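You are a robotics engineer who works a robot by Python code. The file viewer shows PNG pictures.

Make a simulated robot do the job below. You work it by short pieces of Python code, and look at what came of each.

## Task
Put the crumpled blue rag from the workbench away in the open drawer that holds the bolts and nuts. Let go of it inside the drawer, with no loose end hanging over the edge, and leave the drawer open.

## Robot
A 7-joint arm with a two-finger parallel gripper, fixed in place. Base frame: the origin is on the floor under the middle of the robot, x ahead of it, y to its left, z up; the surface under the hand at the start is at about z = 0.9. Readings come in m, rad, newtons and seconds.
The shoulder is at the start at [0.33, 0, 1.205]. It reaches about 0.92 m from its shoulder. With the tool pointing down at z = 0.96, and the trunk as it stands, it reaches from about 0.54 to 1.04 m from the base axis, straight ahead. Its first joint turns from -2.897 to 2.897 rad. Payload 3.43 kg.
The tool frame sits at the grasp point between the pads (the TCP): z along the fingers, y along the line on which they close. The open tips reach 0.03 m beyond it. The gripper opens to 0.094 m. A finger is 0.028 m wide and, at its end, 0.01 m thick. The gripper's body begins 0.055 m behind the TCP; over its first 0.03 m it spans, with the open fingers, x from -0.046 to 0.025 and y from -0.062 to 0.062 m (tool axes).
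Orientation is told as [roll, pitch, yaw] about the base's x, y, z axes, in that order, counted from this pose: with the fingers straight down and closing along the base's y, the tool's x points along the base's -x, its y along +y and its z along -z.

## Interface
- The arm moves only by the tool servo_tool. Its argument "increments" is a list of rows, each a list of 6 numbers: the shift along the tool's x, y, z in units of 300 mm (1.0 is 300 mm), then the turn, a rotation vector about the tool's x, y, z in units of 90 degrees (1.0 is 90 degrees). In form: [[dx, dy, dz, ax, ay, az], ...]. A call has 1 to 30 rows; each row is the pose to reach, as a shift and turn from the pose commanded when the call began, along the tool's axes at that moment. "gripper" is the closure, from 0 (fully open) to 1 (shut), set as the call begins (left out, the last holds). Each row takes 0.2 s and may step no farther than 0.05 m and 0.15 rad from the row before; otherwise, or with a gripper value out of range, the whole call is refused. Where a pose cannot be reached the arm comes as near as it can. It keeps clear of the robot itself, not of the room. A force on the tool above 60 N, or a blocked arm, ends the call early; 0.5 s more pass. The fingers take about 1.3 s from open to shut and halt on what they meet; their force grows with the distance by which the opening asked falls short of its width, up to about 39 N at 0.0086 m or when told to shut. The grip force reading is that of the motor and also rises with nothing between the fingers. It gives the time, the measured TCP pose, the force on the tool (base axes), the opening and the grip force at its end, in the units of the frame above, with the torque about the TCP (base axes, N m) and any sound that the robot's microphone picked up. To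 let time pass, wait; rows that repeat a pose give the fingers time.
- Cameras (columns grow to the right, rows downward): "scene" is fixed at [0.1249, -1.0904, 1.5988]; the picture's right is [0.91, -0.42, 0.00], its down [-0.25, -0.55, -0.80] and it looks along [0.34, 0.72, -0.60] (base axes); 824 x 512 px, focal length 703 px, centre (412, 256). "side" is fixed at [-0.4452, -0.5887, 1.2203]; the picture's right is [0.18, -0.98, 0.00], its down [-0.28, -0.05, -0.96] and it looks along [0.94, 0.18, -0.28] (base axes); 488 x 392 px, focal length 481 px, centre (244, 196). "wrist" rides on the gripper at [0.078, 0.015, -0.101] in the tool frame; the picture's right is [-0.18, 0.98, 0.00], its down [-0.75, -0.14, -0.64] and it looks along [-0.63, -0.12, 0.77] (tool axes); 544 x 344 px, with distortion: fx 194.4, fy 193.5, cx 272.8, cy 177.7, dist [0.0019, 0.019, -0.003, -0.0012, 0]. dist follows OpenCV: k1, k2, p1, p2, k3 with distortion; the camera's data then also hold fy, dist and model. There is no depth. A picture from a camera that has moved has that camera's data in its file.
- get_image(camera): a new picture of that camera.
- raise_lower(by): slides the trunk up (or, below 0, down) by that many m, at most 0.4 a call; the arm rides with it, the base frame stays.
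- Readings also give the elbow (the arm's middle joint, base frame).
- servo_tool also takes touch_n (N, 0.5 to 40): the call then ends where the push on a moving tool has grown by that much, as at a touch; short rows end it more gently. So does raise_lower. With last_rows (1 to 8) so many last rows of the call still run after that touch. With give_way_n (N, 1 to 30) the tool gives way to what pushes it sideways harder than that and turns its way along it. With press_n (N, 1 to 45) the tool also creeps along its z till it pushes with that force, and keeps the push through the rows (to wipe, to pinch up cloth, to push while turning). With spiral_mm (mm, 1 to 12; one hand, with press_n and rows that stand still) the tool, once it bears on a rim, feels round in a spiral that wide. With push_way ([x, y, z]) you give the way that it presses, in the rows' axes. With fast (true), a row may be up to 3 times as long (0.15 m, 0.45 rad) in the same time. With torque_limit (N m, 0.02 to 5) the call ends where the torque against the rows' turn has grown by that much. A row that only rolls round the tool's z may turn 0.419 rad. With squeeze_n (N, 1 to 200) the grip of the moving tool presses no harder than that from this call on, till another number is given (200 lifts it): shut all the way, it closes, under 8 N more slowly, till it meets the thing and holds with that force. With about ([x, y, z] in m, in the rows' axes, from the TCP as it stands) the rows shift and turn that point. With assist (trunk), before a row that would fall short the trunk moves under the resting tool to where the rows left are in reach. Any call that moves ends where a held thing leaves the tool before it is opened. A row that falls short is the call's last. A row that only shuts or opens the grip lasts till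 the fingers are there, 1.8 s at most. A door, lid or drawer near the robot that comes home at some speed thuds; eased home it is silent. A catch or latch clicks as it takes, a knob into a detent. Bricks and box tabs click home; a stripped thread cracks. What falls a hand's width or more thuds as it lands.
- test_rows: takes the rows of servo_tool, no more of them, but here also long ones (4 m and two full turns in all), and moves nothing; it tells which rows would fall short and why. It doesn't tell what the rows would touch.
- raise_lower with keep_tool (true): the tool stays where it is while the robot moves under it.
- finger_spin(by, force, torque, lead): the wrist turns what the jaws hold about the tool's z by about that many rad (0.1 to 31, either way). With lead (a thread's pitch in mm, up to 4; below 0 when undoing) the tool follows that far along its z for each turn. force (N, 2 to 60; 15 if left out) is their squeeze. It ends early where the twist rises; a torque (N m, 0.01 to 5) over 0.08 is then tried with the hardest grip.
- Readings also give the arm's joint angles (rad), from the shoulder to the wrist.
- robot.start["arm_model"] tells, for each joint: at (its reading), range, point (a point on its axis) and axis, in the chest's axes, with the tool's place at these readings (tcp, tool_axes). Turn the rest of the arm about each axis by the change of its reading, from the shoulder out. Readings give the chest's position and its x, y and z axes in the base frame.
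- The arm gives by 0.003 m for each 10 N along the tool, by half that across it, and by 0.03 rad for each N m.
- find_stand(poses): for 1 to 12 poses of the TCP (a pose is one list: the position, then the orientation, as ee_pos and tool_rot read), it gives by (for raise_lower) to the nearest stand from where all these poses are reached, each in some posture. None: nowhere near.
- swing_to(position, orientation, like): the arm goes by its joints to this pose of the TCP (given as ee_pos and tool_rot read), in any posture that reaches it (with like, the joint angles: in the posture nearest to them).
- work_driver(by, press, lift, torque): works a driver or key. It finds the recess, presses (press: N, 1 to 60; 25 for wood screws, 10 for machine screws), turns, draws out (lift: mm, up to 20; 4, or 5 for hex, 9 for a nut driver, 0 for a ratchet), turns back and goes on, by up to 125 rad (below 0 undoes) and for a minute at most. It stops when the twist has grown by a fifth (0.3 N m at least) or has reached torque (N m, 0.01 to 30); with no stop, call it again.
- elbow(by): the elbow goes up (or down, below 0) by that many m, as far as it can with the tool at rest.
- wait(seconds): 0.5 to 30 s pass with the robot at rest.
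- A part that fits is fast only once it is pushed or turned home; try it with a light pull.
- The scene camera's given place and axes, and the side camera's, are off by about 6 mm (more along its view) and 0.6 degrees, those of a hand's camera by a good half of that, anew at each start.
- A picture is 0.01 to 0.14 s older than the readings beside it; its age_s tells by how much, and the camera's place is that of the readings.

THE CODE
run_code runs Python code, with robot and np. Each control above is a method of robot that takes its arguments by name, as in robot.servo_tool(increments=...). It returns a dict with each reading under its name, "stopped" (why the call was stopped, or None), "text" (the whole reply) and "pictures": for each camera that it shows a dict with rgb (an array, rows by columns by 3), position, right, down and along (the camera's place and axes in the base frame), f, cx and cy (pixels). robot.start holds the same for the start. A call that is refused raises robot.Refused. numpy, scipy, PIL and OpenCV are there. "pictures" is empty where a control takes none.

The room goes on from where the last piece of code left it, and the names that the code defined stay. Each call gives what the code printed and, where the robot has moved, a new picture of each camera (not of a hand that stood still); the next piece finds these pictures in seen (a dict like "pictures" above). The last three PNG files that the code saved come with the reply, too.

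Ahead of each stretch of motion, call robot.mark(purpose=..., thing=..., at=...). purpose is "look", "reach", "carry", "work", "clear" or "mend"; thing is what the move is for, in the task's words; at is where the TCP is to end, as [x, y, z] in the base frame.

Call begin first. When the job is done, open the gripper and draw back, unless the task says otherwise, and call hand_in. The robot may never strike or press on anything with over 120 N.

Request:
begin()

```text
The code runs in /workdir/runs/start0.
time: 0.0
ee_pos: [0.5448, -0.3637, 1.1828]
tool_rot: [0.0, 0.0, 0.001]
ft_force: [0.3, -0.5, 0.3]
moment: [-0.01, 0.0, 0.03]
width: 0.0943
gripper_force: 0.1
joint angles: [0.07, 1.813, 1.166, 2.136, 1.143, 1.768, 0.843]
elbow: [0.6852, -0.0584, 1.3082]
trunk travel left (down, up): [-0.4, 0.21]
chest position: [0.3293, -0.0001, 1.2043]
chest axes: [[1.0, -0.0002, -0.0002], [0.0002, 1.0, 0.0], [0.0002, 0.0, 1.0]]
at 0 s; pictures: scene, wrist, side
```

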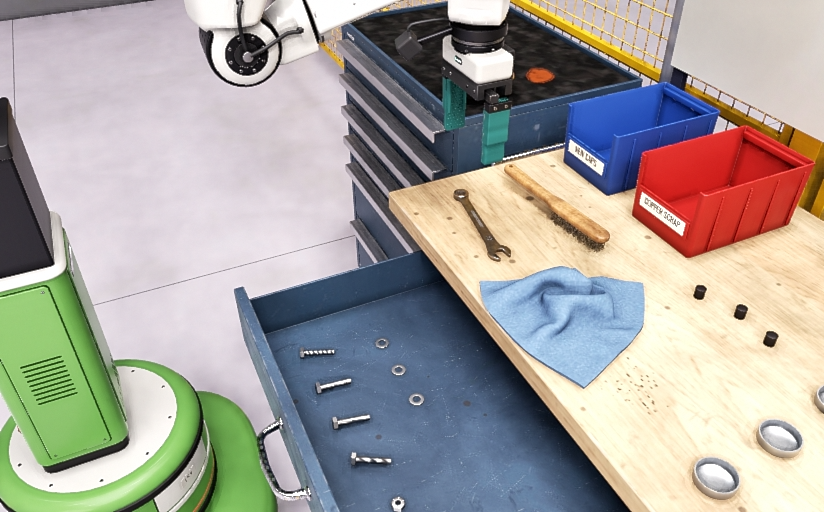

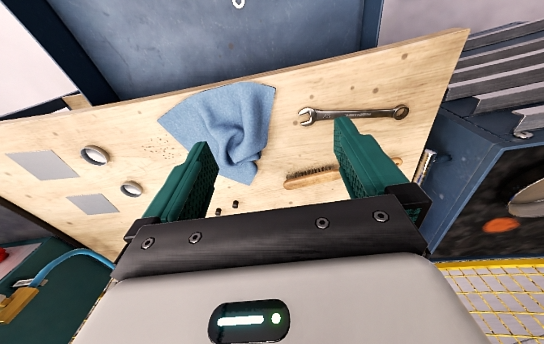

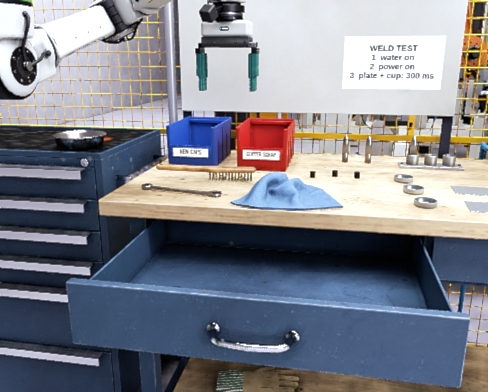

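```python
import numpy as np, cv2
from PIL import Image
S=robot.start
print({k:v for k,v in S.items() if k not in('pictures',)})
P=S['pictures']
for k,v in P.items():
    print(k,{a:b for a,b in v.items() if a!='rgb'})
def up(rgb,box,s,name):
    im=Image.fromarray(rgb).crop(box); im=im.resize((im.width*s,im.height*s),Image.LANCZOS); im.save(name)
up(P['scene']['rgb'],(440,230,700,410),4,'a.png')
up(P['side']['rgb'],(200,150,380,230),6,'b.png')
up(P['wrist']['rgb'],(120,50,320,220),5,'c.png')
```

```text
{'stopped': None, 'text': 'time: 0.0\nee_pos: [0.5448, -0.3637, 1.1828]\ntool_rot: [0.0, 0.0, 0.001]\nft_force: [0.3, -0.5, 0.3]\nmoment: [-0.01, 0.0, 0.03]\nwidth: 0.0943\ngripper_force: 0.1\njoint angles: [0.07, 1.813, 1.166, 2.136, 1.143, 1.768, 0.843]\nelbow: [0.6852, -0.0584, 1.3082]\ntrunk travel left (down, up): [-0.4, 0.21]\nchest position: [0.3293, -0.0001, 1.2043]\nchest axes: [[1.0, -0.0002, -0.0002], [0.0002, 1.0, 0.0], [0.0002, 0.0, 1.0]]', 'time': 0.0, 'ee_pos': [0.5448, -0.3637, 1.1828], 'tool_rot': [0.0, 0.0, 0.001], 'ft_force': [0.3, -0.5, 0.3], 'moment': [-0.01, 0.0, 0.03], 'width': 0.0943, 'gripper_force': 0.1, 'joint angles': [0.07, 1.813, 1.166, 2.136, 1.143, 1.768, 0.843], 'elbow': [0.6852, -0.0584, 1.3082], 'trunk travel left (down, up)': [-0.4, 0.21], 'chest position': [0.3293, -0.0001, 1.2043], 'chest axes': [[1.0, -0.0002, -0.0002], [0.0002, 1.0, 0.0], [0.0002, 0.0, 1.0]], 'arm_model': {'at': [0.06964, 1.81252, 1.16518, 2.13576, 1.14232, 1.76749, 0.84369], 'range': [[-2.86234, 2.86234], [-1.15192, 2.16421], [-2.56563, 2.56563], [0.03491, 2.56563], [-2.86234, 2.86234], [-2.00713, 2.00713], [-3.00197, 3.00197]], 'point': [[-0.0002, 0.0001, 0.1003], [-0.0002, 0.0, 0.0003], [0.1076, -0.0075, 0.0269], [0.3532, -0.0591, 0.1036], [0.312, -0.1567, 0.1394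], [0.2143, -0.3635, 0.1831], [0.2144, -0.3635, 0.1131]], 'axis': [[0.0002, 0.0, -1.0], [-0.0695, -0.9976, 0.0], [0.9685, -0.0675, 0.2396], [0.1922, -0.409, -0.8921], [-0.6522, -0.7324, 0.1953], [0.7468, -0.665, 0.0002], [0.0002, 0.0, -1.0]], 'slides': [False, False, False, False, False, False, False], 'tcp': [0.2144, -0.3635, -0.0219], 'tool_axes': [[-1.0, 0.0005, -0.0002], [0.0005, 1.0, 0.0], [0.0002, 0.0, -1.0]]}}
scene {'position': array([ 0.1249, -1.0904,  1.5988]), 'right': array([ 0.9066, -0.422 ,  0.    ]), 'down': array([-0.2543, -0.5464, -0.798 ]), 'along': array([ 0.3367,  0.7235, -0.6027]), 'f': 703.4, 'cx': 412.0, 'cy': 256.0, 'age_s': 0.085}
wrist {'position': array([ 0.4687, -0.3483,  1.2854]), 'right': array([1.857e-01, 9.826e-01, 3.000e-04]), 'down': array([ 0.7539, -0.1427,  0.6413]), 'along': array([ 0.6302, -0.1188, -0.7673]), 'f': 194.4, 'cx': 272.8, 'cy': 177.7, 'fy': 193.5, 'dist': array([ 0.0019,  0.019 , -0.003 , -0.0012,  0.    ]), 'model': 'radial', 'age_s': 0.079}
side {'position': array([-0.4452, -0.5887,  1.2203]), 'right': array([ 0.1832, -0.9831,  0.    ]), 'down': array([-0.28  , -0.0522, -0.9586]), 'along': array([ 0.9424,  0.1756, -0.2848]), 'f': 480.9, 'cx': 244.0, 'cy': 196.0, 'age_s': 0.079}
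at 0 s; pictures: a.png, b.png, c.png
```

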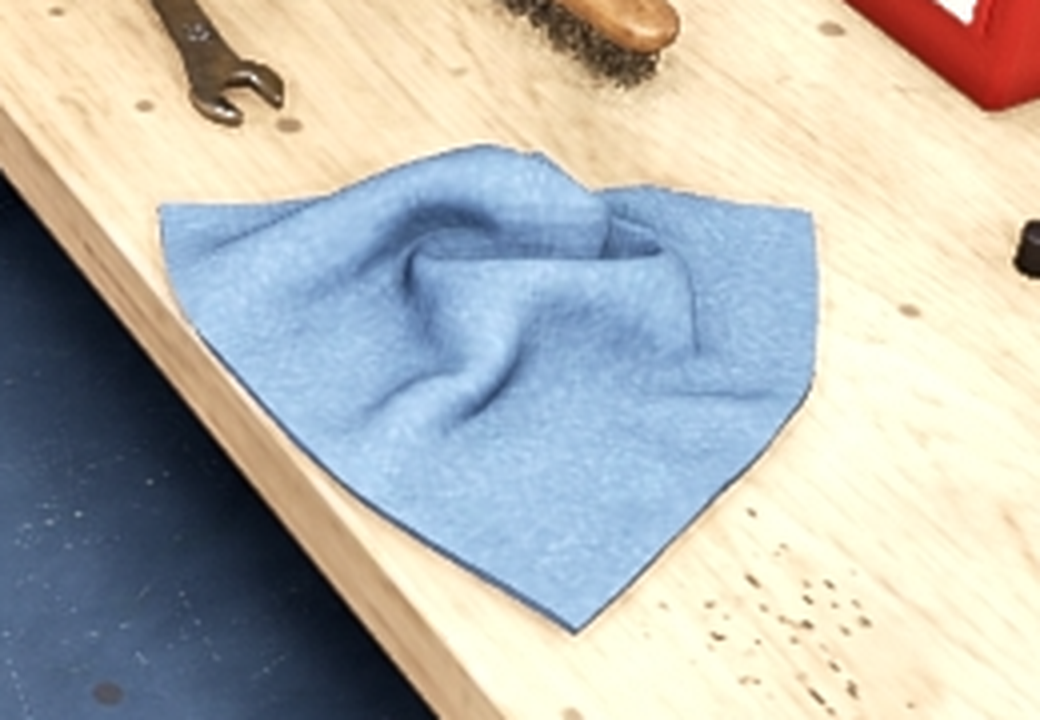

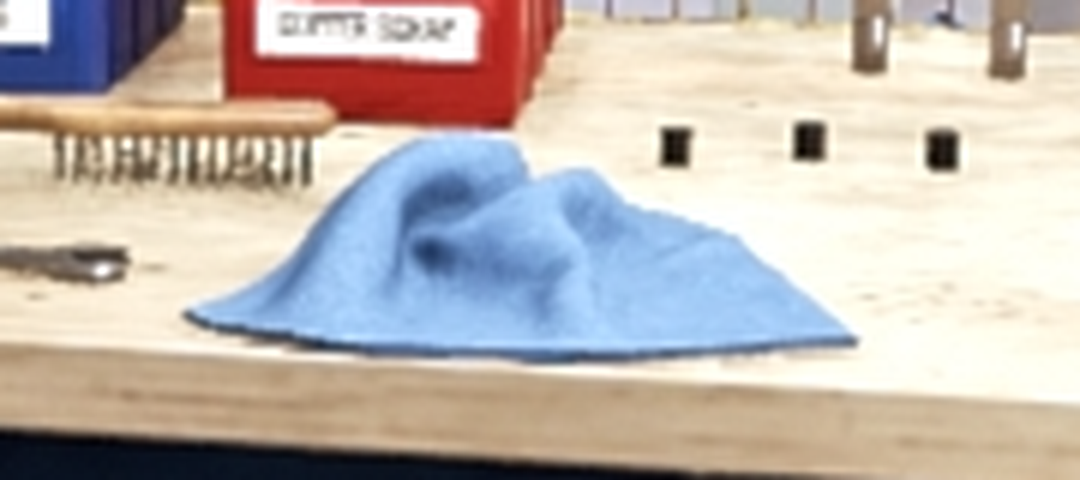

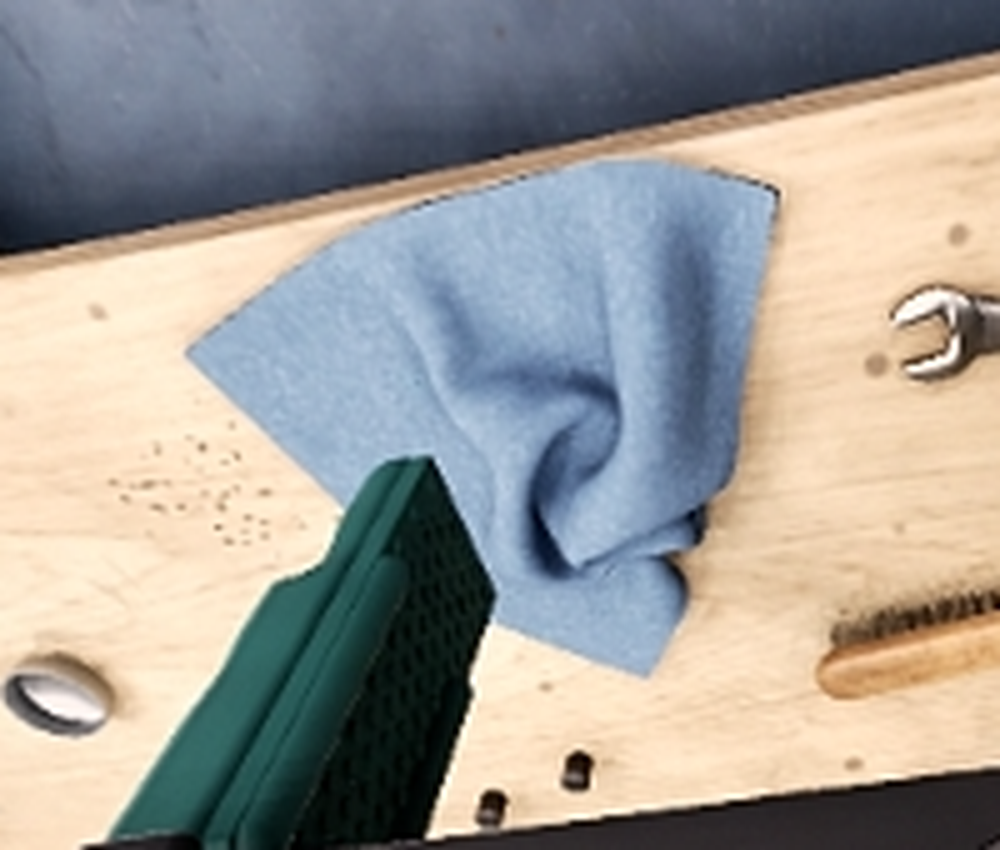

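```python
def ray(c,u,v):
    if 'dist' in c:
        K=np.array([[c['f'],0,c['cx']],[0,c['fy'],c['cy']],[0,0,1]])
        x,y=cv2.undistortPoints(np.array([[[u,v]]],float),K,np.array(c['dist']))[0,0]
    else:
        x=(u-c['cx'])/c['f'];y=(v-c['cy'])/c['f']
    d=x*np.array(c['right'])+y*np.array(c['down'])+np.array(c['along'])
    return np.array(c['position']),d/np.linalg.norm(d)
def onz(c,u,v,z):
    o,d=ray(c,u,v); return o+d*(z-o[2])/d[2]
def tri(*obs):
    A=np.zeros((3,3));b=np.zeros(3);R=[ray(*o) for o in obs]
    for o,d in R:
        M=np.eye(3)-np.outer(d,d);A+=M;b+=M@o
    p=np.linalg.solve(A,b)
    return p.round(4),[round(float(np.linalg.norm(np.cross(p-o,d))),4) for o,d in R]
def proj(c,p):
    q=np.array(p)-c['position'];x,y,z=q@c['right'],q@c['down'],q@c['along']
    if 'dist' in c:
        K=np.array([[c['f'],0,c['cx']],[0,c['fy'],c['cy']],[0,0,1]])
        return cv2.projectPoints(np.array([[x,y,z]]),np.zeros(3),np.zeros(3),K,np.array(c['dist']))[0][0,0]
    return np.array([c['cx']+c['f']*x/z,c['cy']+c['f']*y/z])
sc,sd,wr=P['scene'],P['side'],P['wrist']
A=lambda x,y:(sc,440+x/4,230+y/4)
B=lambda x,y:(sd,200+x/6,150+y/6)
C=lambda x,y:(wr,120+x/5,50+y/5)
print('corner near -y',tri(A(575,632),B(858,342),C(187,353)))
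print('corner near +y',tri(A(160,206),B(186,316),C(779,190)))
print('corner far',tri(A(812,212),C(650,677)))
print('bench corner',tri((sc,389,193),(sd,99,200),(wr,470,28)))
print('wrench tip',tri(A(235,120),C(895,320)))
print('peak',tri(A(485,150),B(450,135)))
print('fold tip',tri(A(415,258),B(425,240),C(612,410)))
print('ridge2',tri(A(520,280),B(570,180)))
print('drawer front top left corner',tri((sc,235,289),(sd,67,281)))
for n,(u,v) in dict(a=(389,193),b=(480,308),c=(650,511)).items(): print(n,onz(sc,u,v,0.9))
up(P['scene']['rgb'],(200,220,660,512),2,'a.png')
up(P['side']['rgb'],(40,190,488,392),3,'b.png')
up(P['wrist']['rgb'],(0,0,544,200),2,'c.png')
```

```text
corner near -y (array([ 0.5933, -0.6149,  0.8979]), [0.0071, 0.0057, 0.0023])
corner near +y (array([ 0.5769, -0.3639,  0.8985]), [0.0076, 0.0063, 0.0046])
corner far (array([ 0.8044, -0.4733,  0.9029]), [0.0049, 0.0049])
bench corner (array([ 0.5548, -0.0534,  0.8939]), [0.0066, 0.005, 0.0055])
wrench tip (array([ 0.6321, -0.3258,  0.9036]), [0.004, 0.004])
peak (array([ 0.6666, -0.4505,  0.9547]), [0.0099, 0.0099])
fold tip (array([ 0.642 , -0.4463,  0.9136]), [0.0057, 0.0056, 0.002])
ridge2 (array([ 0.6478, -0.5015,  0.9414]), [0.0075, 0.0075])
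drawer front top left corner (array([ 0.238 , -0.1499,  0.8465]), [0.0027, 0.0027])
a [ 0.55877589 -0.05614863  0.9       ]
b [ 0.55318665 -0.41207008  0.9       ]
c [ 0.55676714 -0.79064289  0.9       ]
at 0 s; pictures: a.png, b.png, c.png
```

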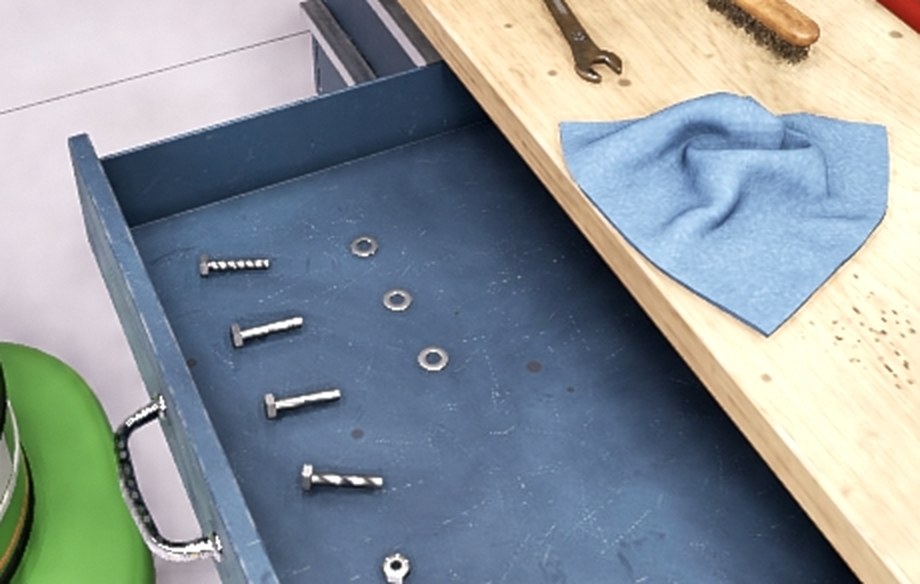

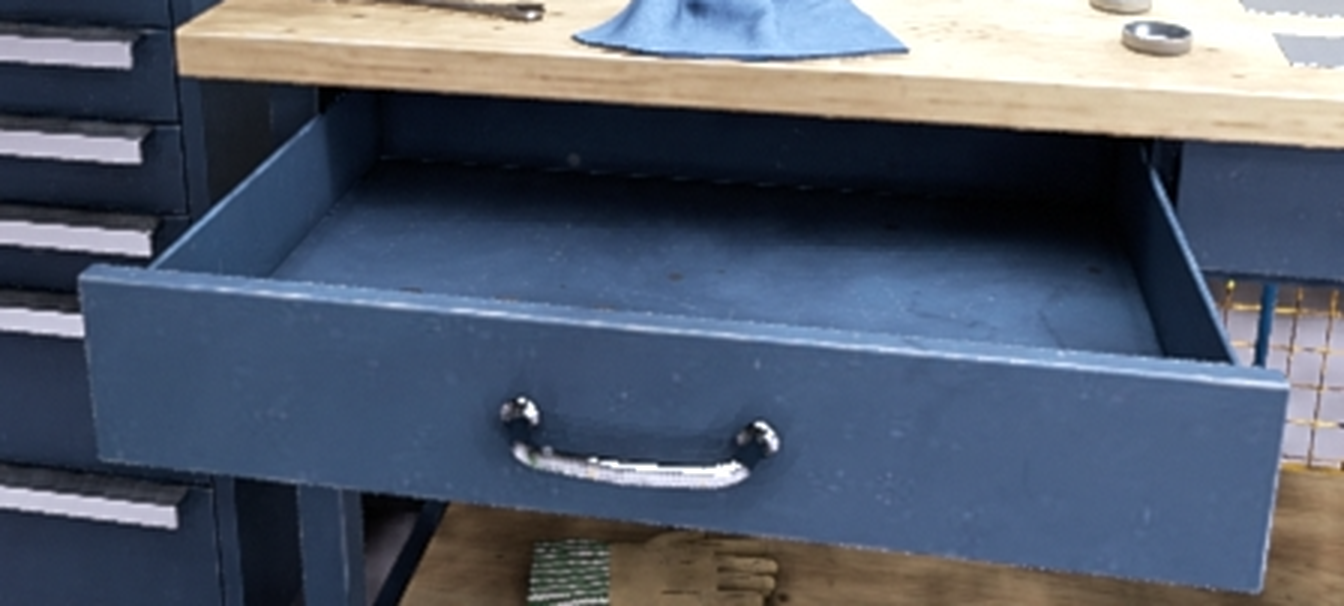

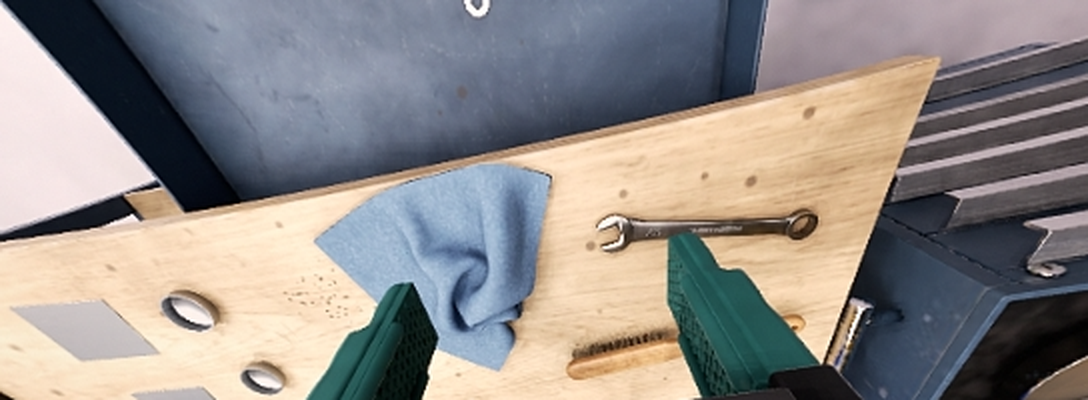

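```python
A2=lambda x,y:(sc,200+x/2,220+y/2)
B2=lambda x,y:(sd,40+x/3,190+y/3)
C2=lambda x,y:(wr,x/2,y/2)
print('spot',tri(A2(534,367),B2(675,277),C2(461,92)))
print('washer',tri(A2(433,358),C2(477,3)))
print('handle l',tri(A2(160,405),B2(520,410)))
print('handle r',tri(A2(215,545),B2(760,438)))
print('side top/front',tri(A2(102,160),B2(152,266)))
for z in (0.75,0.76,0.77):
    print(z,'floor corner',onz(*A2(130,226),z).round(3),onz(*A2(480,124),z).round(3),'side cam',onz(*B2(380,158),z).round(3),onz(*B2(272,276),z).round(3),onz(*B2(1165,355),z).round(3),onz(*B2(1115,215),z).round(3))
print('front R',onz(*B2(1288,378),0.8465),onz(*B2(1235,362),0.835),onz(*B2(1150,165),0.835))
for p in [(235,265),(268,330),(303,402),(343,480),(397,567),(364,246),(398,300),(433,358)]: print(p,onz(*A2(*p),0.76).round(3))
print('fingers scene',proj(sc,[0.5448,-0.3637+0.052,1.1528]),proj(sc,[0.5448,-0.3637-0.052,1.1528]))
print('fingers side',proj(sd,[0.5448,-0.3637+0.052,1.1528]),proj(sd,[0.5448,-0.3637-0.052,1.1528]))
up(sc['rgb'],(420,60,540,180),6,'a.png');up(sd['rgb'],(180,30,280,110),8,'b.png')
```

```text
spot (array([ 0.5111, -0.455 ,  0.7405]), [0.0085, 0.0059, 0.0044])
washer (array([ 0.4432, -0.414 ,  0.7523]), [0.0039, 0.0039])
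handle l (array([ 0.2322, -0.4084,  0.7912]), [0.0039, 0.0039])
handle r (array([ 0.2306, -0.5387,  0.7915]), [0.0058, 0.0058])
side top/front (array([ 0.2554, -0.1852,  0.8448]), [0.0018, 0.0018])
0.75 floor corner [ 0.272 -0.166  0.75 ] [ 0.613 -0.169  0.75 ] side cam [ 0.657 -0.18   0.75 ] [ 0.43  -0.178  0.75 ] [ 0.43  -0.786  0.75 ] [ 0.65  -0.786  0.75 ]
0.76 floor corner [ 0.27  -0.176  0.76 ] [ 0.607 -0.18   0.76 ] side cam [ 0.634 -0.188  0.76 ] [ 0.412 -0.187  0.76 ] [ 0.412 -0.782  0.76 ] [ 0.627 -0.782  0.76 ]
0.77 floor corner [ 0.268 -0.187  0.77 ] [ 0.601 -0.19   0.77 ] side cam [ 0.61  -0.197  0.77 ] [ 0.393 -0.196  0.77 ] [ 0.393 -0.778  0.77 ] [ 0.603 -0.777  0.77 ]
front R [ 0.23846132 -0.80133217  0.8465    ] [ 0.27136689 -0.78487209  0.835     ] [ 0.54424489 -0.78647912  0.835     ]
(235, 265) [ 0.337 -0.26   0.76 ]
(268, 330) [ 0.337 -0.34   0.76 ]
(303, 402) [ 0.336 -0.42   0.76 ]
(343, 480) [ 0.337 -0.498  0.76 ]
(397, 567) [ 0.343 -0.578  0.76 ]
(364, 246) [ 0.444 -0.284  0.76 ]
(398, 300) [ 0.444 -0.354  0.76 ]
(433, 358) [ 0.444 -0.422  0.76 ]
fingers scene [449.62014654 128.58535869] [487.13588158 162.40805241]
fingers side [200.29857001  86.94960268] [249.52645603  87.57976888]
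at 0 s; pictures: a.png, b.png
```

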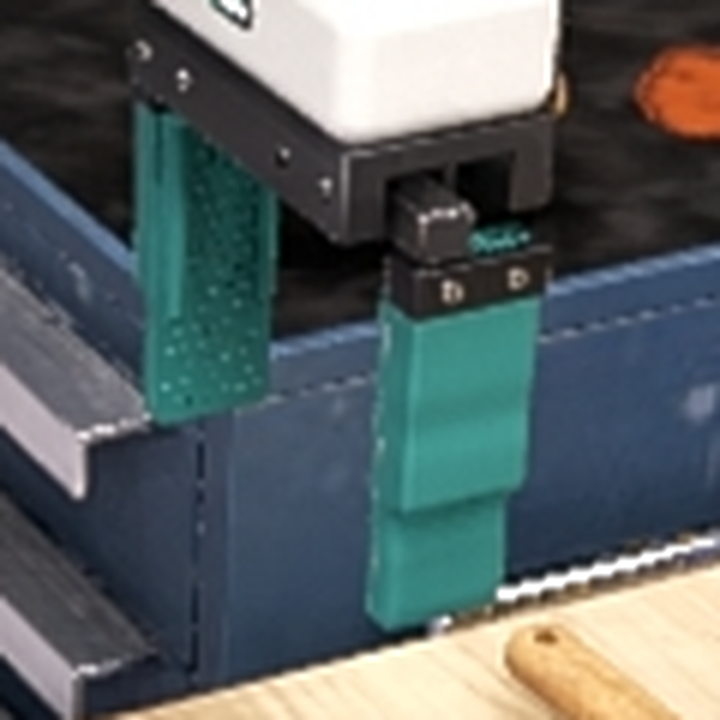

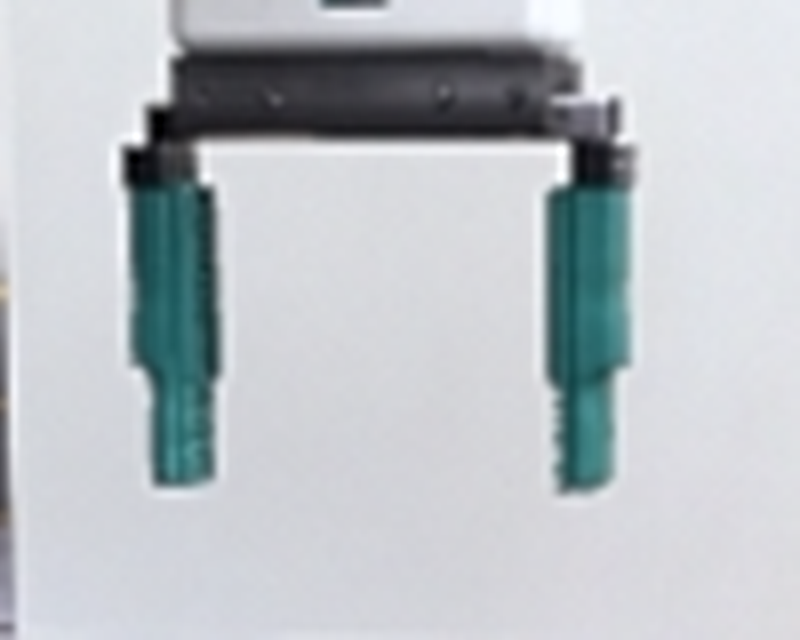

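```python
from scipy.optimize import least_squares
from scipy.spatial.transform import Rotation as Ro
def adj(c,p):
    R=Ro.from_rotvec(p[3:]).as_matrix(); d=dict(c)
    d['position']=np.array(c['position'])+p[:3]
    for k in('right','down','along'): d[k]=R@np.array(c[k])
    return d
a_=lambda x,y:(0,440+x/4-.5,230+y/4-.5); b_=lambda x,y:(1,200+x/6-.5,150+y/6-.5); c_=lambda x,y:(2,120+x/5-.5,50+y/5-.5)
a2=lambda x,y:(0,200+x/2-.5,220+y/2-.5); b2=lambda x,y:(1,40+x/3-.5,190+y/3-.5); c2=lambda x,y:(2,x/2-.5,y/2-.5)
pts={'c1':[a_(575,632),b_(858,342),c_(187,353)],'c2':[a_(160,206),b_(186,316),c_(779,190)],'c3':[a_(812,212),c_(650,677)],
'bc':[(0,389,193),b2(177,33),c2(940,58)],'knot':[a_(289,125),c_(878,364)],'knot2':[a_(145,105),c_(958,235)],'knot3':[a_(908,311),c_(545,686)],'knot4':[a_(571,714),c_(98,312)],
'spot':[a2(534,367),b2(675,277),c2(461,92)],'washer':[a2(433,358),c2(477,3)],'hl':[a2(160,405),b2(520,410)],'hr':[a2(215,545),b2(760,438)],'df':[a2(69,138),b2(80,278)],
'cap1':[(0,699.5,292),b_(676,147),c_(577,770)],'cap2':[(0,740.5,312),b_(809,141),c_(491,808)]}
known=[(0,420+212/6-.5,60+415/6-.5,[0.5448,-0.3637+0.050,1.1528]),(0,420+436/6-.5,60+618/6-.5,[0.5448,-0.3637-0.053,1.1528]),
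(1,180+183/8-.5,30+485/8-.5,[0.5448,-0.3637+0.052,1.1528]),(1,180+585/8-.5,30+490/8-.5,[0.5448,-0.3637-0.052,1.1528])]
cams=[sc,sd,wr];names=list(pts)
X0=np.array([tri(*[(cams[i],u,v) for i,u,v in pts[n]])[0] for n in names])
def res(x):
    cs=[adj(cams[i],x[6*i:6*i+6]) for i in range(3)];X=x[18:].reshape(-1,3);r=[]
    for n,p in zip(names,X):
        for i,u,v in pts[n]: r+=list((proj(cs[i],p)-[u,v])/0.7)
    for i,u,v,p in known: r+=list((proj(cs[i],p)-[u,v])/1.0)
    for i in range(3):
        s=1 if i<2 else .6
        r+=list(x[6*i:6*i+3]/(0.005*s))+list(x[6*i+3:6*i+6]/(0.008*s))
    zs=[X[names.index(n)][2] for n in('bc','knot','knot2','knot3','knot4')]
    r+=list((np.array(zs)-np.mean(zs))/0.001)
    return np.array(r)
o=least_squares(res,np.r_[np.zeros(18),X0.ravel()],loss='soft_l1')
print(o.x[:18].reshape(3,6).round(4),np.abs(o.fun).max())
for n,p in zip(names,o.x[18:].reshape(-1,3)): print(n,p.round(4))
corr=o.x[:18].reshape(3,6)
sc2,sd2,wr2=[adj(cams[i],corr[i]) for i in range(3)]
print('peak',tri((sc2,440+485/4,230+150/4),(sd2,200+450/6,150+135/6)))
print('ridge2',tri((sc2,440+520/4,230+280/4),(sd2,200+570/6,150+180/6)))
def top(c,z,xr,yr,name,res_=0.0005):
    xs=np.arange(xr[1],xr[0],-res_);ys=np.arange(yr[1],yr[0],-res_)
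    G=np.stack(np.meshgrid(xs,ys,indexing='ij'),-1);Q=np.concatenate([G,np.full(G.shape[:2]+(1,),z)],-1).reshape(-1,3)-c['position']
    q=np.stack([Q@c['right'],Q@c['down'],Q@c['along']],-1)
    K=np.array([[c['f'],0,c['cx']],[0,c.get('fy',c['f']),c['cy']],[0,0,1]])
    uv=cv2.projectPoints(q,np.zeros(3),np.zeros(3),K,np.array(c.get('dist',np.zeros(5))))[0].reshape(len(xs),len(ys),2).astype(np.float32)
    im=cv2.remap(c['rgb'],uv[...,0],uv[...,1],cv2.INTER_CUBIC)
    for x in np.arange(np.ceil(xr[0]*20)/20,xr[1],0.05):
        r=int((xr[1]-x)/res_);cv2.line(im,(0,r),(len(ys),r),(255,0,0),1);cv2.putText(im,'%.2f'%x,(0,r-2),0,0.45,(255,0,0),1)
    for y in np.arange(np.ceil(yr[0]*20)/20,yr[1],0.05):
        r=int((yr[1]-y)/res_);cv2.line(im,(r,0),(r,len(xs)),(255,0,0),1);cv2.putText(im,'%.2f'%y,(r+2,12),0,0.45,(255,0,0),1)
    Image.fromarray(im).save(name)
top(wr2,0.93,(0.52,0.86),(-0.68,-0.28),'a.png');top(sc2,0.93,(0.52,0.86),(-0.68,-0.28),'b.png')
```

```text
[[-0.0001 -0.0016  0.0013  0.0028  0.0086  0.0033]
 [ 0.0031  0.0027  0.0012  0.0056 -0.0042  0.003 ]
 [ 0.0001  0.0025  0.0018  0.002  -0.0024 -0.0006]] 1.0802085042423675
c1 [ 0.5889 -0.6092  0.9025]
c2 [ 0.5717 -0.36    0.905 ]
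c3 [ 0.7992 -0.4704  0.9039]
bc [ 0.5506 -0.0508  0.8994]
knot [ 0.6481 -0.3311  0.8999]
knot2 [ 0.6016 -0.2946  0.9   ]
knot3 [ 0.7974 -0.5287  0.8999]
knot4 [ 0.5684 -0.6358  0.9   ]
spot [ 0.5067 -0.4503  0.747 ]
washer [ 0.4392 -0.4097  0.7486]
hl [ 0.2229 -0.4074  0.8019]
hr [ 0.2227 -0.5355  0.8007]
df [ 0.2266 -0.1523  0.8568]
cap1 [ 0.8581 -0.5292  0.9081]
cap2 [ 0.8801 -0.5895  0.908 ]
peak (array([ 0.6569, -0.4481,  0.9603]), [0.0044, 0.0044])
ridge2 (array([ 0.6385, -0.4986,  0.9469]), [0.002, 0.002])
at 0 s; pictures: a.png, b.png
```

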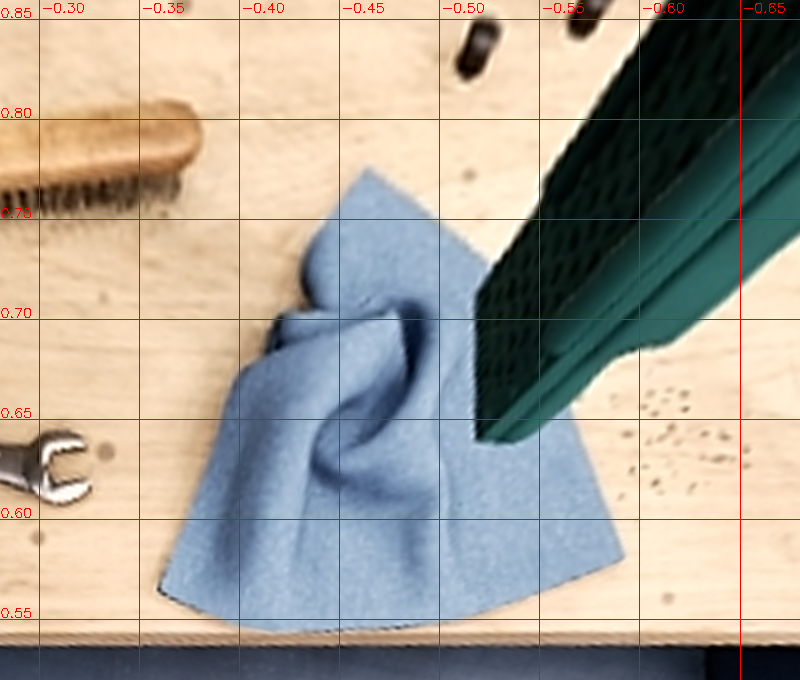

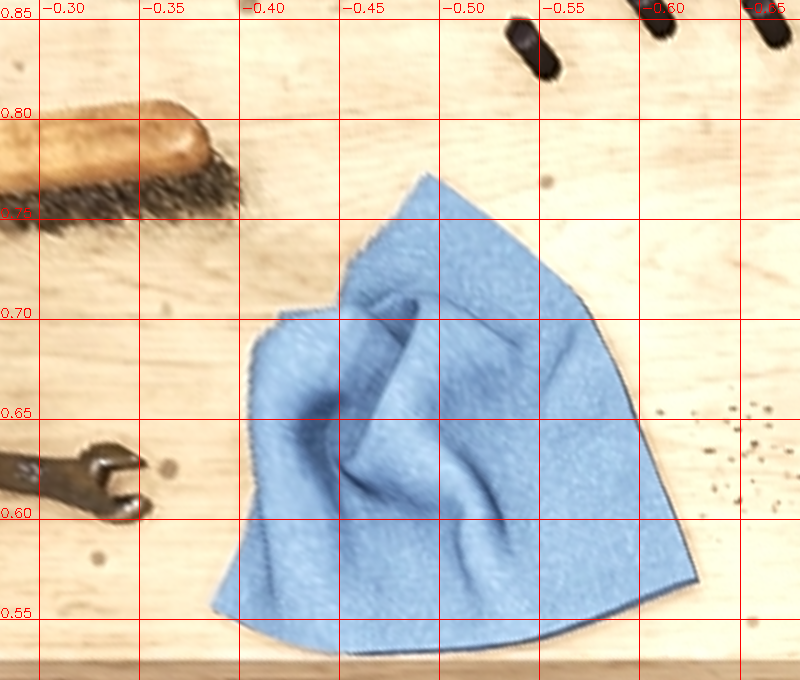

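```python
R0=np.diag([-1.,1,-1])
def Rt(rpy): return Ro.from_euler('xyz',rpy).as_matrix()@R0
last=dict(S)
def rows_for(path,yaws=None,st=None):
    st=st or last
    p0=np.array(st['ee_pos']);Rc=Rt(st['tool_rot']);rows=[]
    for i,p in enumerate(path):
        d=Rc.T@(np.array(p)-p0)/0.3
        rv=np.zeros(3) if yaws is None else Ro.from_matrix(Rc.T@Rt([0,0,yaws[i]])).as_rotvec()/(np.pi/2)
        rows.append([float(x) for x in np.r_[d,rv]])
    return rows
def bez(ctrl,n,ease=True):
    ctrl=np.array(ctrl,float);ts=np.linspace(0,1,400)
    def f(t):
        c=ctrl.copy()
        while len(c)>1:c=c[:-1]*(1-t)+c[1:]*t
        return c[0]
    Q=np.array([f(t) for t in ts]);L=np.r_[0,np.cumsum(np.linalg.norm(np.diff(Q,axis=0),axis=1))]
    s=np.arange(1,n+1)/n
    if ease: s=0.35*s+0.65*(3*s**2-2*s**3)
    return [np.array([np.interp(x*L[-1],L,Q[:,k]) for k in range(3)]) for x in s]
def show(r): print(r['text'])
t=robot.test_rows(increments=rows_for([[0.655,-0.47,1.02],[0.655,-0.47,0.935],[0.655,-0.47,1.15],[0.45,-0.6,1.12],[0.45,-0.6,0.8],[0.45,-0.6,1.1]]))
print(t['text'])
```

```text
every row is in reach
at 0 s; pictures: scene, wrist, side
```

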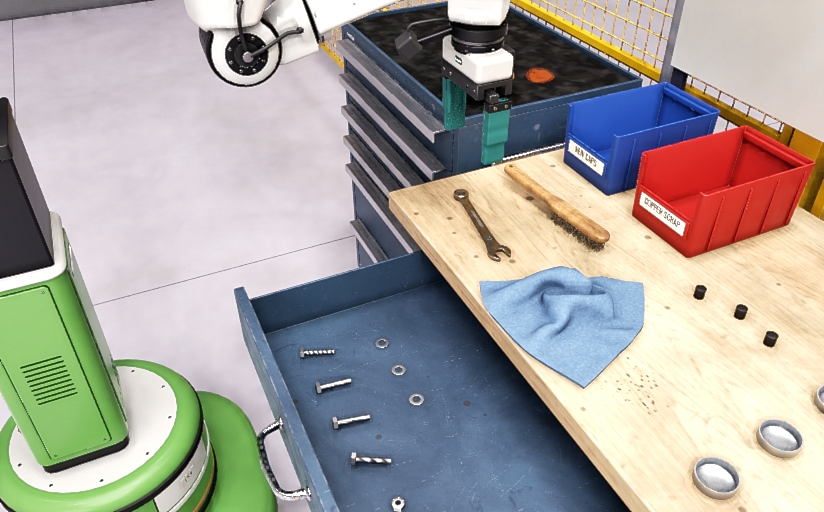

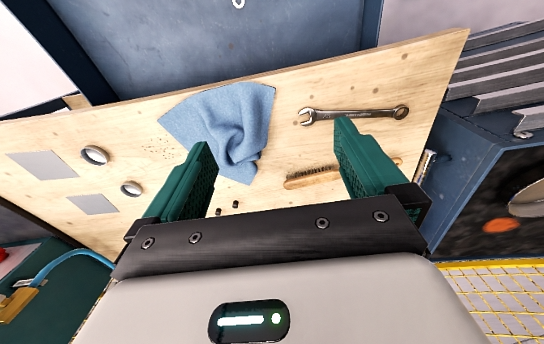

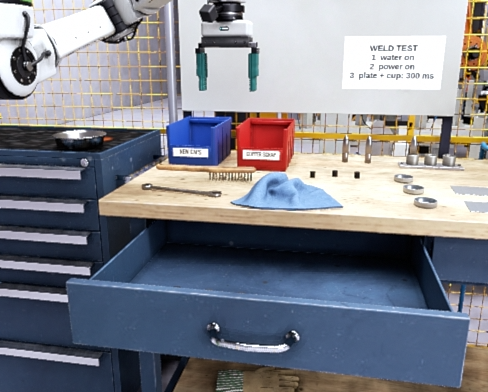

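```python
G=np.array([0.655,-0.47,0.938])
robot.mark(purpose='reach',thing='crumpled blue rag',at=G.tolist())
path=bez([last['ee_pos'],[0.655,-0.47,1.12],[0.655,-0.47,1.01]],9)
last=robot.servo_tool(increments=rows_for(path,[0]*9),gripper=0);show(last)
w=last['pictures']['wrist']
up(w['rgb'],(100,20,460,260),3,'a.png')
```

```text
time: 2.4
ee_pos: [0.654, -0.4703, 1.0081]
tool_rot: [0.0, 0.0, 0.001]
ft_force: [0.1, -0.1, 0.1]
moment: [-0.01, -0.01, 0.0]
width: 0.0943
gripper_force: 0.0
joint angles: [0.244, 1.607, 1.58, 1.707, 1.536, 1.559, 1.192]
elbow: [0.6802, -0.1261, 1.2174]
joints allow a turn about the tool's z of: [1.745, -4.189]
trunk travel left (down, up): [-0.4, 0.21]
chest position: [0.3293, -0.0001, 1.2038]
chest axes: [[1.0, 0.0, -0.0002], [0.0, 1.0, 0.0001], [0.0002, -0.0001, 1.0]]
Traceback (most recent call last):
  File "code6", line 6, in <module>
    w=last['pictures']['wrist']
      ~~~~~~~~~~~~~~~~^^^^^^^^^
KeyError: 'wrist'
at 2 s; pictures: scene, wrist, side
```

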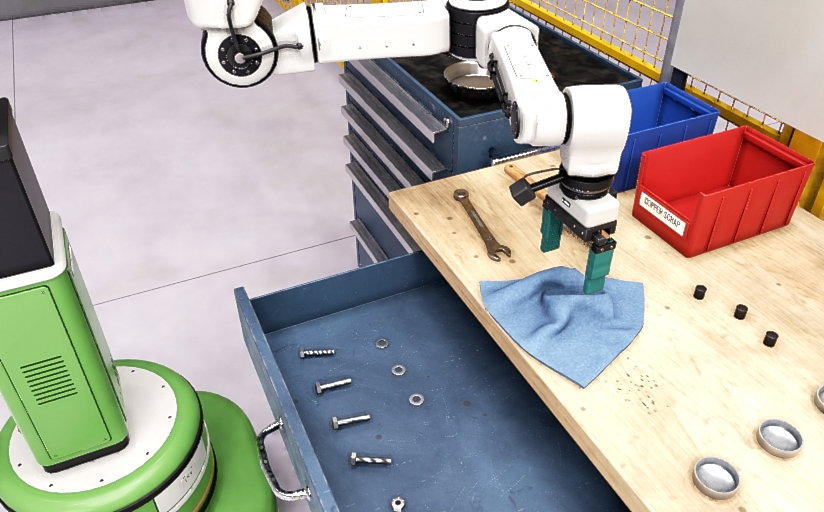

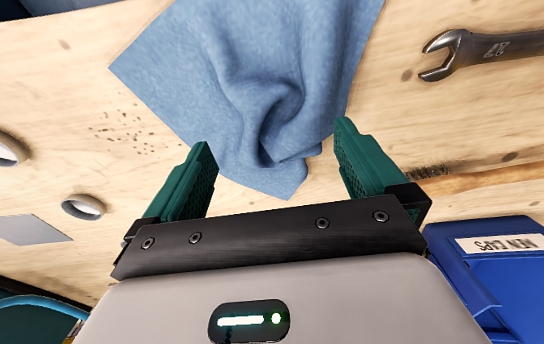

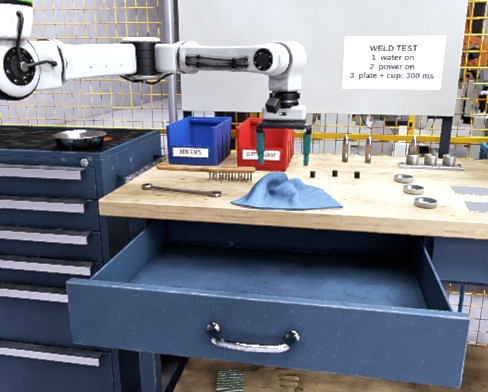

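```python
w=adj(seen['wrist'],corr[2])
im=cv2.resize(w['rgb'],None,fx=3,fy=3,interpolation=cv2.INTER_CUBIC)
for z,col in((0.95,(255,255,0)),(0.908,(255,0,0))):
  for s in(1,-1):
    q=[proj(w,[G[0]+dx,G[1]+s*dy,z]) for dx,dy in((-.014,.047),(.014,.047),(.014,.057),(-.014,.057))]
    cv2.polylines(im,[((np.array(q)+.5)*3).astype(np.int32)],True,col,1)
Image.fromarray(im[:720,250:1400]).save('a.png')
top(w,0.93,(0.52,0.86),(-0.68,-0.28),'b.png')
```

```text
at 2 s; pictures: a.png, b.png
```

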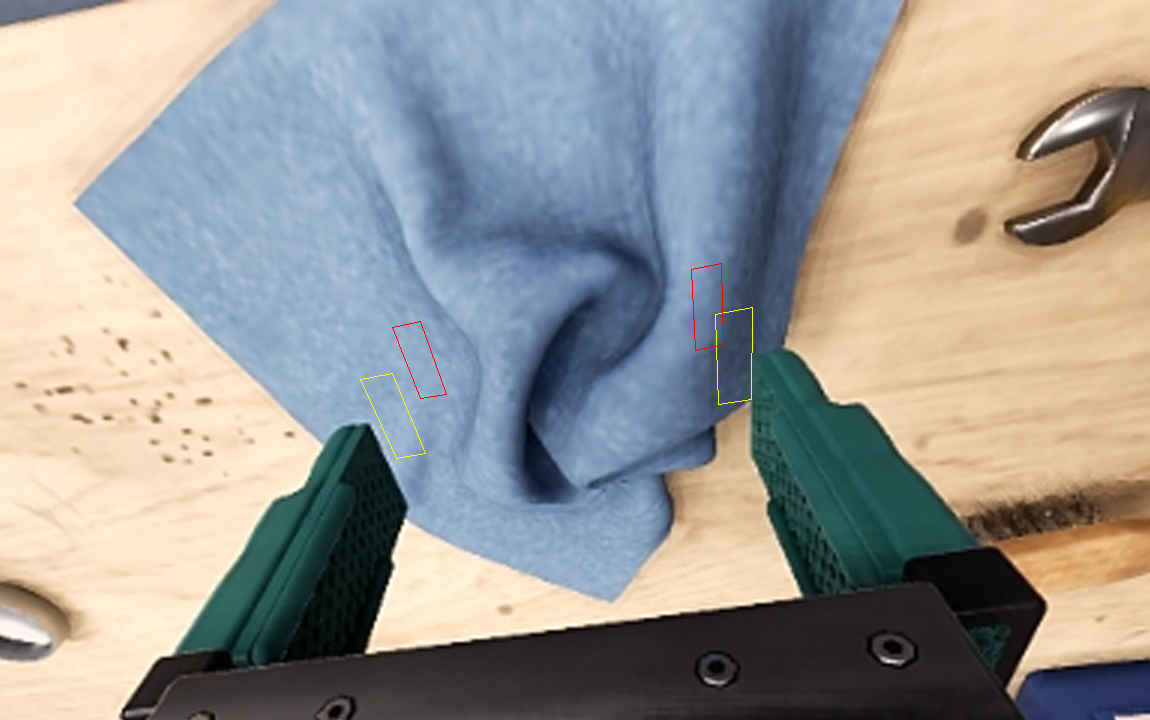

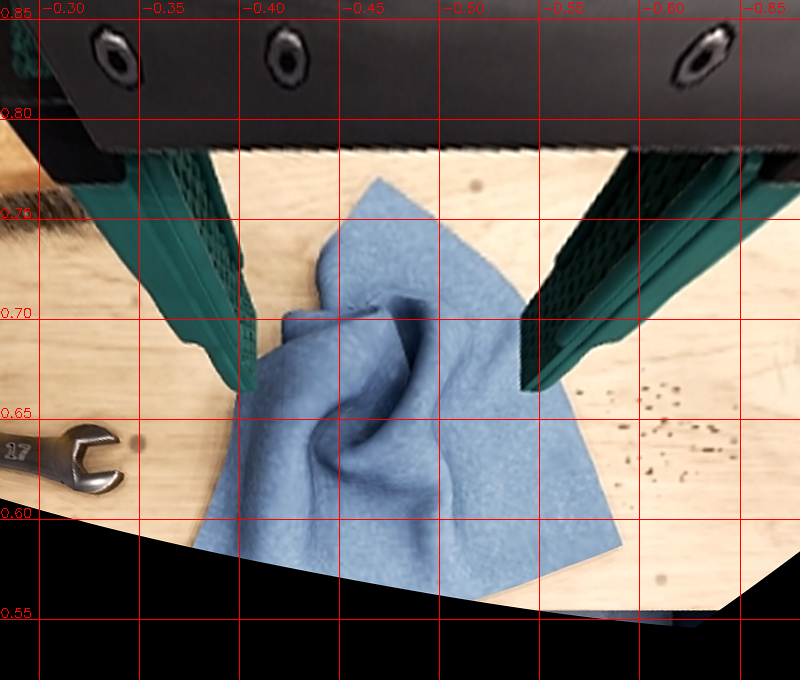

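```python
G=np.array([0.652,-0.468,0.939])
robot.mark(purpose='reach',thing='crumpled blue rag',at=G.tolist())
path=[[0.653,-0.469,0.99],[0.652,-0.468,0.97],[0.652,-0.468,0.954],[0.652,-0.468,0.944],G]
last=robot.servo_tool(increments=rows_for(path,[0]*5));show(last)
if last['stopped'] is None and abs(last['ft_force'][2])<12:
    last=robot.servo_tool(increments=[[0]*6],gripper=1);show(last)
```

```text
time: 3.7
ee_pos: [0.6532, -0.4692, 0.9402]
tool_rot: [0.0, 0.0, 0.001]
ft_force: [-0.2, 0.1, -0.2]
moment: [0.04, -0.01, 0.02]
width: 0.0943
gripper_force: 0.0
joint angles: [0.248, 1.517, 1.677, 1.698, 1.637, 1.473, 1.189]
elbow: [0.6802, -0.1252, 1.1805]
joints allow a turn about the tool's z of: [1.745, -4.363]
trunk travel left (down, up): [-0.4, 0.21]
chest position: [0.3293, -0.0001, 1.2038]
chest axes: [[1.0, 0.0, -0.0002], [0.0, 1.0, 0.0001], [0.0002, -0.0001, 1.0]]
time: 6.0
ee_pos: [0.6537, -0.4685, 0.9395]
tool_rot: [0.004, 0.002, -0.002]
ft_force: [-0.4, 0.2, 0.3]
mean force: [-0.1, 0.08, 0.34]
moment: [0.03, 0.01, -0.02]
width: 0.0161
gripper_force: 36.2
joint angles: [0.25, 1.517, 1.677, 1.695, 1.635, 1.475, 1.194]
elbow: [0.6778, -0.1274, 1.1796]
joints allow a turn about the tool's z of: [1.745, -4.363]
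trunk travel left (down, up): [-0.4, 0.21]
chest position: [0.3293, -0.0001, 1.2038]
chest axes: [[1.0, 0.0, -0.0002], [0.0, 1.0, 0.0001], [0.0002, -0.0001, 1.0]]
at 6 s; pictures: scene, wrist, side
```

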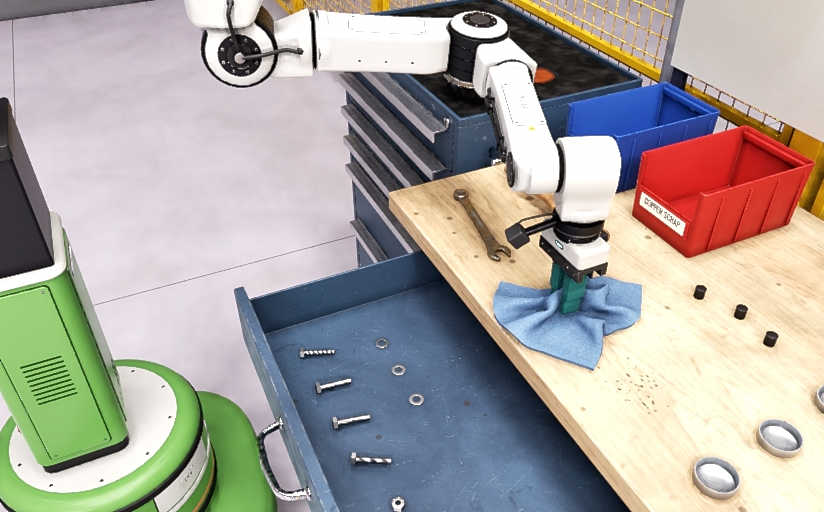

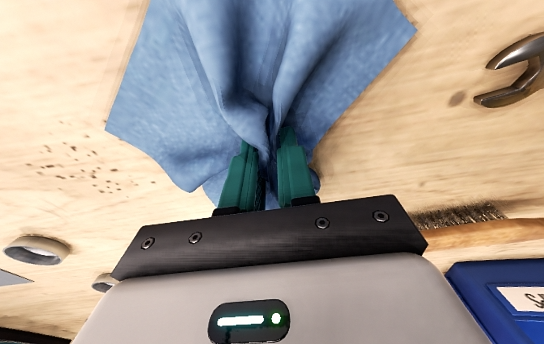

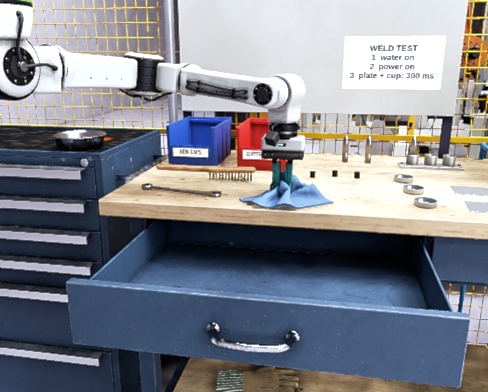

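```python
robot.mark(purpose='carry',thing='crumpled blue rag',at=[0.45,-0.6,0.83])
p0=np.array(last['ee_pos'])
path=bez([p0,[0.654,-0.468,1.13],[0.63,-0.48,1.17],[0.45,-0.6,1.16],[0.44,-0.6,1.07]],17)
print(np.round(path,3))
last=robot.servo_tool(increments=rows_for(path,[0]*17));show(last)
```

```text
[[ 0.654 -0.468  0.951]
 [ 0.653 -0.469  0.968]
 [ 0.653 -0.469  0.989]
 [ 0.651 -0.47   1.014]
 [ 0.648 -0.472  1.042]
 [ 0.641 -0.476  1.071]
 [ 0.629 -0.483  1.1  ]
 [ 0.608 -0.496  1.123]
 [ 0.583 -0.513  1.136]
 [ 0.555 -0.53   1.141]
 [ 0.528 -0.547  1.14 ]
 [ 0.503 -0.563  1.134]
 [ 0.48  -0.577  1.124]
 [ 0.462 -0.588  1.111]
 [ 0.449 -0.596  1.096]
 [ 0.442 -0.599  1.081]
 [ 0.44  -0.6    1.07 ]]
time: 10.0
ee_pos: [0.4373, -0.5987, 1.0711]
tool_rot: [-0.004, 0.0, -0.004]
ft_force: [-0.1, 0.3, -1.1]
moment: [0.0, 0.03, -0.01]
width: 0.0161
gripper_force: 36.2
joint angles: [0.764, 1.731, 1.548, 1.497, 1.417, 1.604, 0.88]
elbow: [0.5682, -0.2814, 1.2584]
joints allow a turn about the tool's z of: [2.094, -4.014]
trunk travel left (down, up): [-0.4, 0.21]
chest position: [0.3306, -0.0003, 1.198]
chest axes: [[1.0, 0.0, -0.0002], [0.0, 1.0, 0.0001], [0.0002, -0.0001, 1.0]]
at 10 s; pictures: scene, wrist, side
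```

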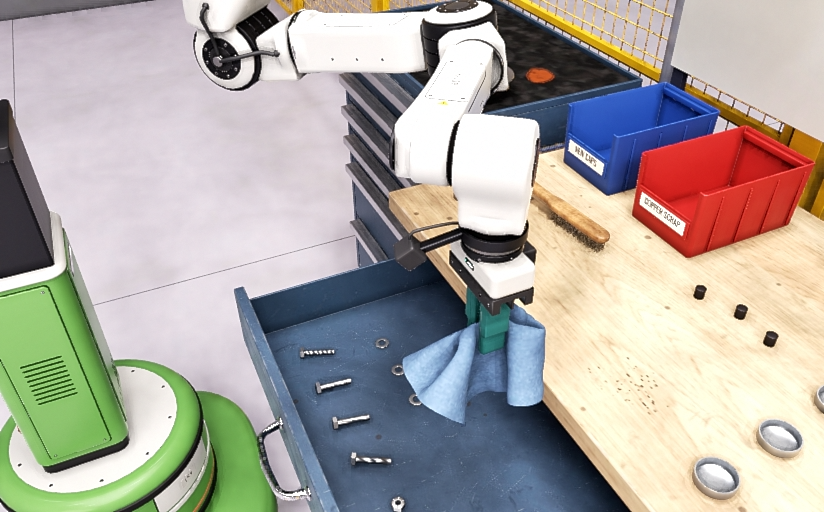

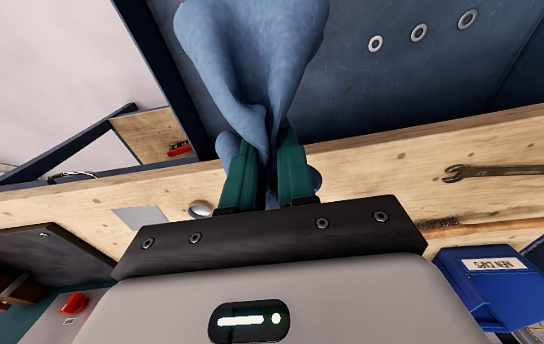

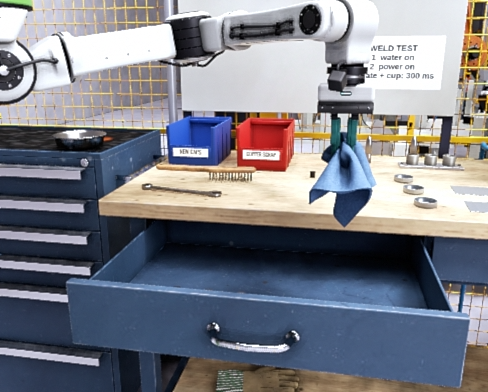

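```python
s1,s2,s3=[adj(seen[k],corr[i]) for i,k in enumerate(('scene','side','wrist'))]
up(s1['rgb'],(380,270,580,450),5,'a.png');up(s2['rgb'],(290,120,400,240),8,'b.png');up(s3['rgb'],(130,0,400,230),4,'c.png')
print(tri((s1,403,362),(s2,309,203)),tri((s1,464,422),(s2,374,186)),tri((s1,464,422),(s2,344,227)),tri((s1,530,405),(s2,344,227)))
```

```text
(array([ 0.3607, -0.5434,  0.9806]), [0.0056, 0.0056]) (array([ 0.3796, -0.6593,  1.0034]), [0.0049, 0.0049]) (array([ 0.4112, -0.6084,  0.92  ]), [0.0024, 0.0024]) (array([ 0.5109, -0.6064,  0.8895]), [0.0091, 0.0091])
at 10 s; pictures: a.png, b.png, c.png
```

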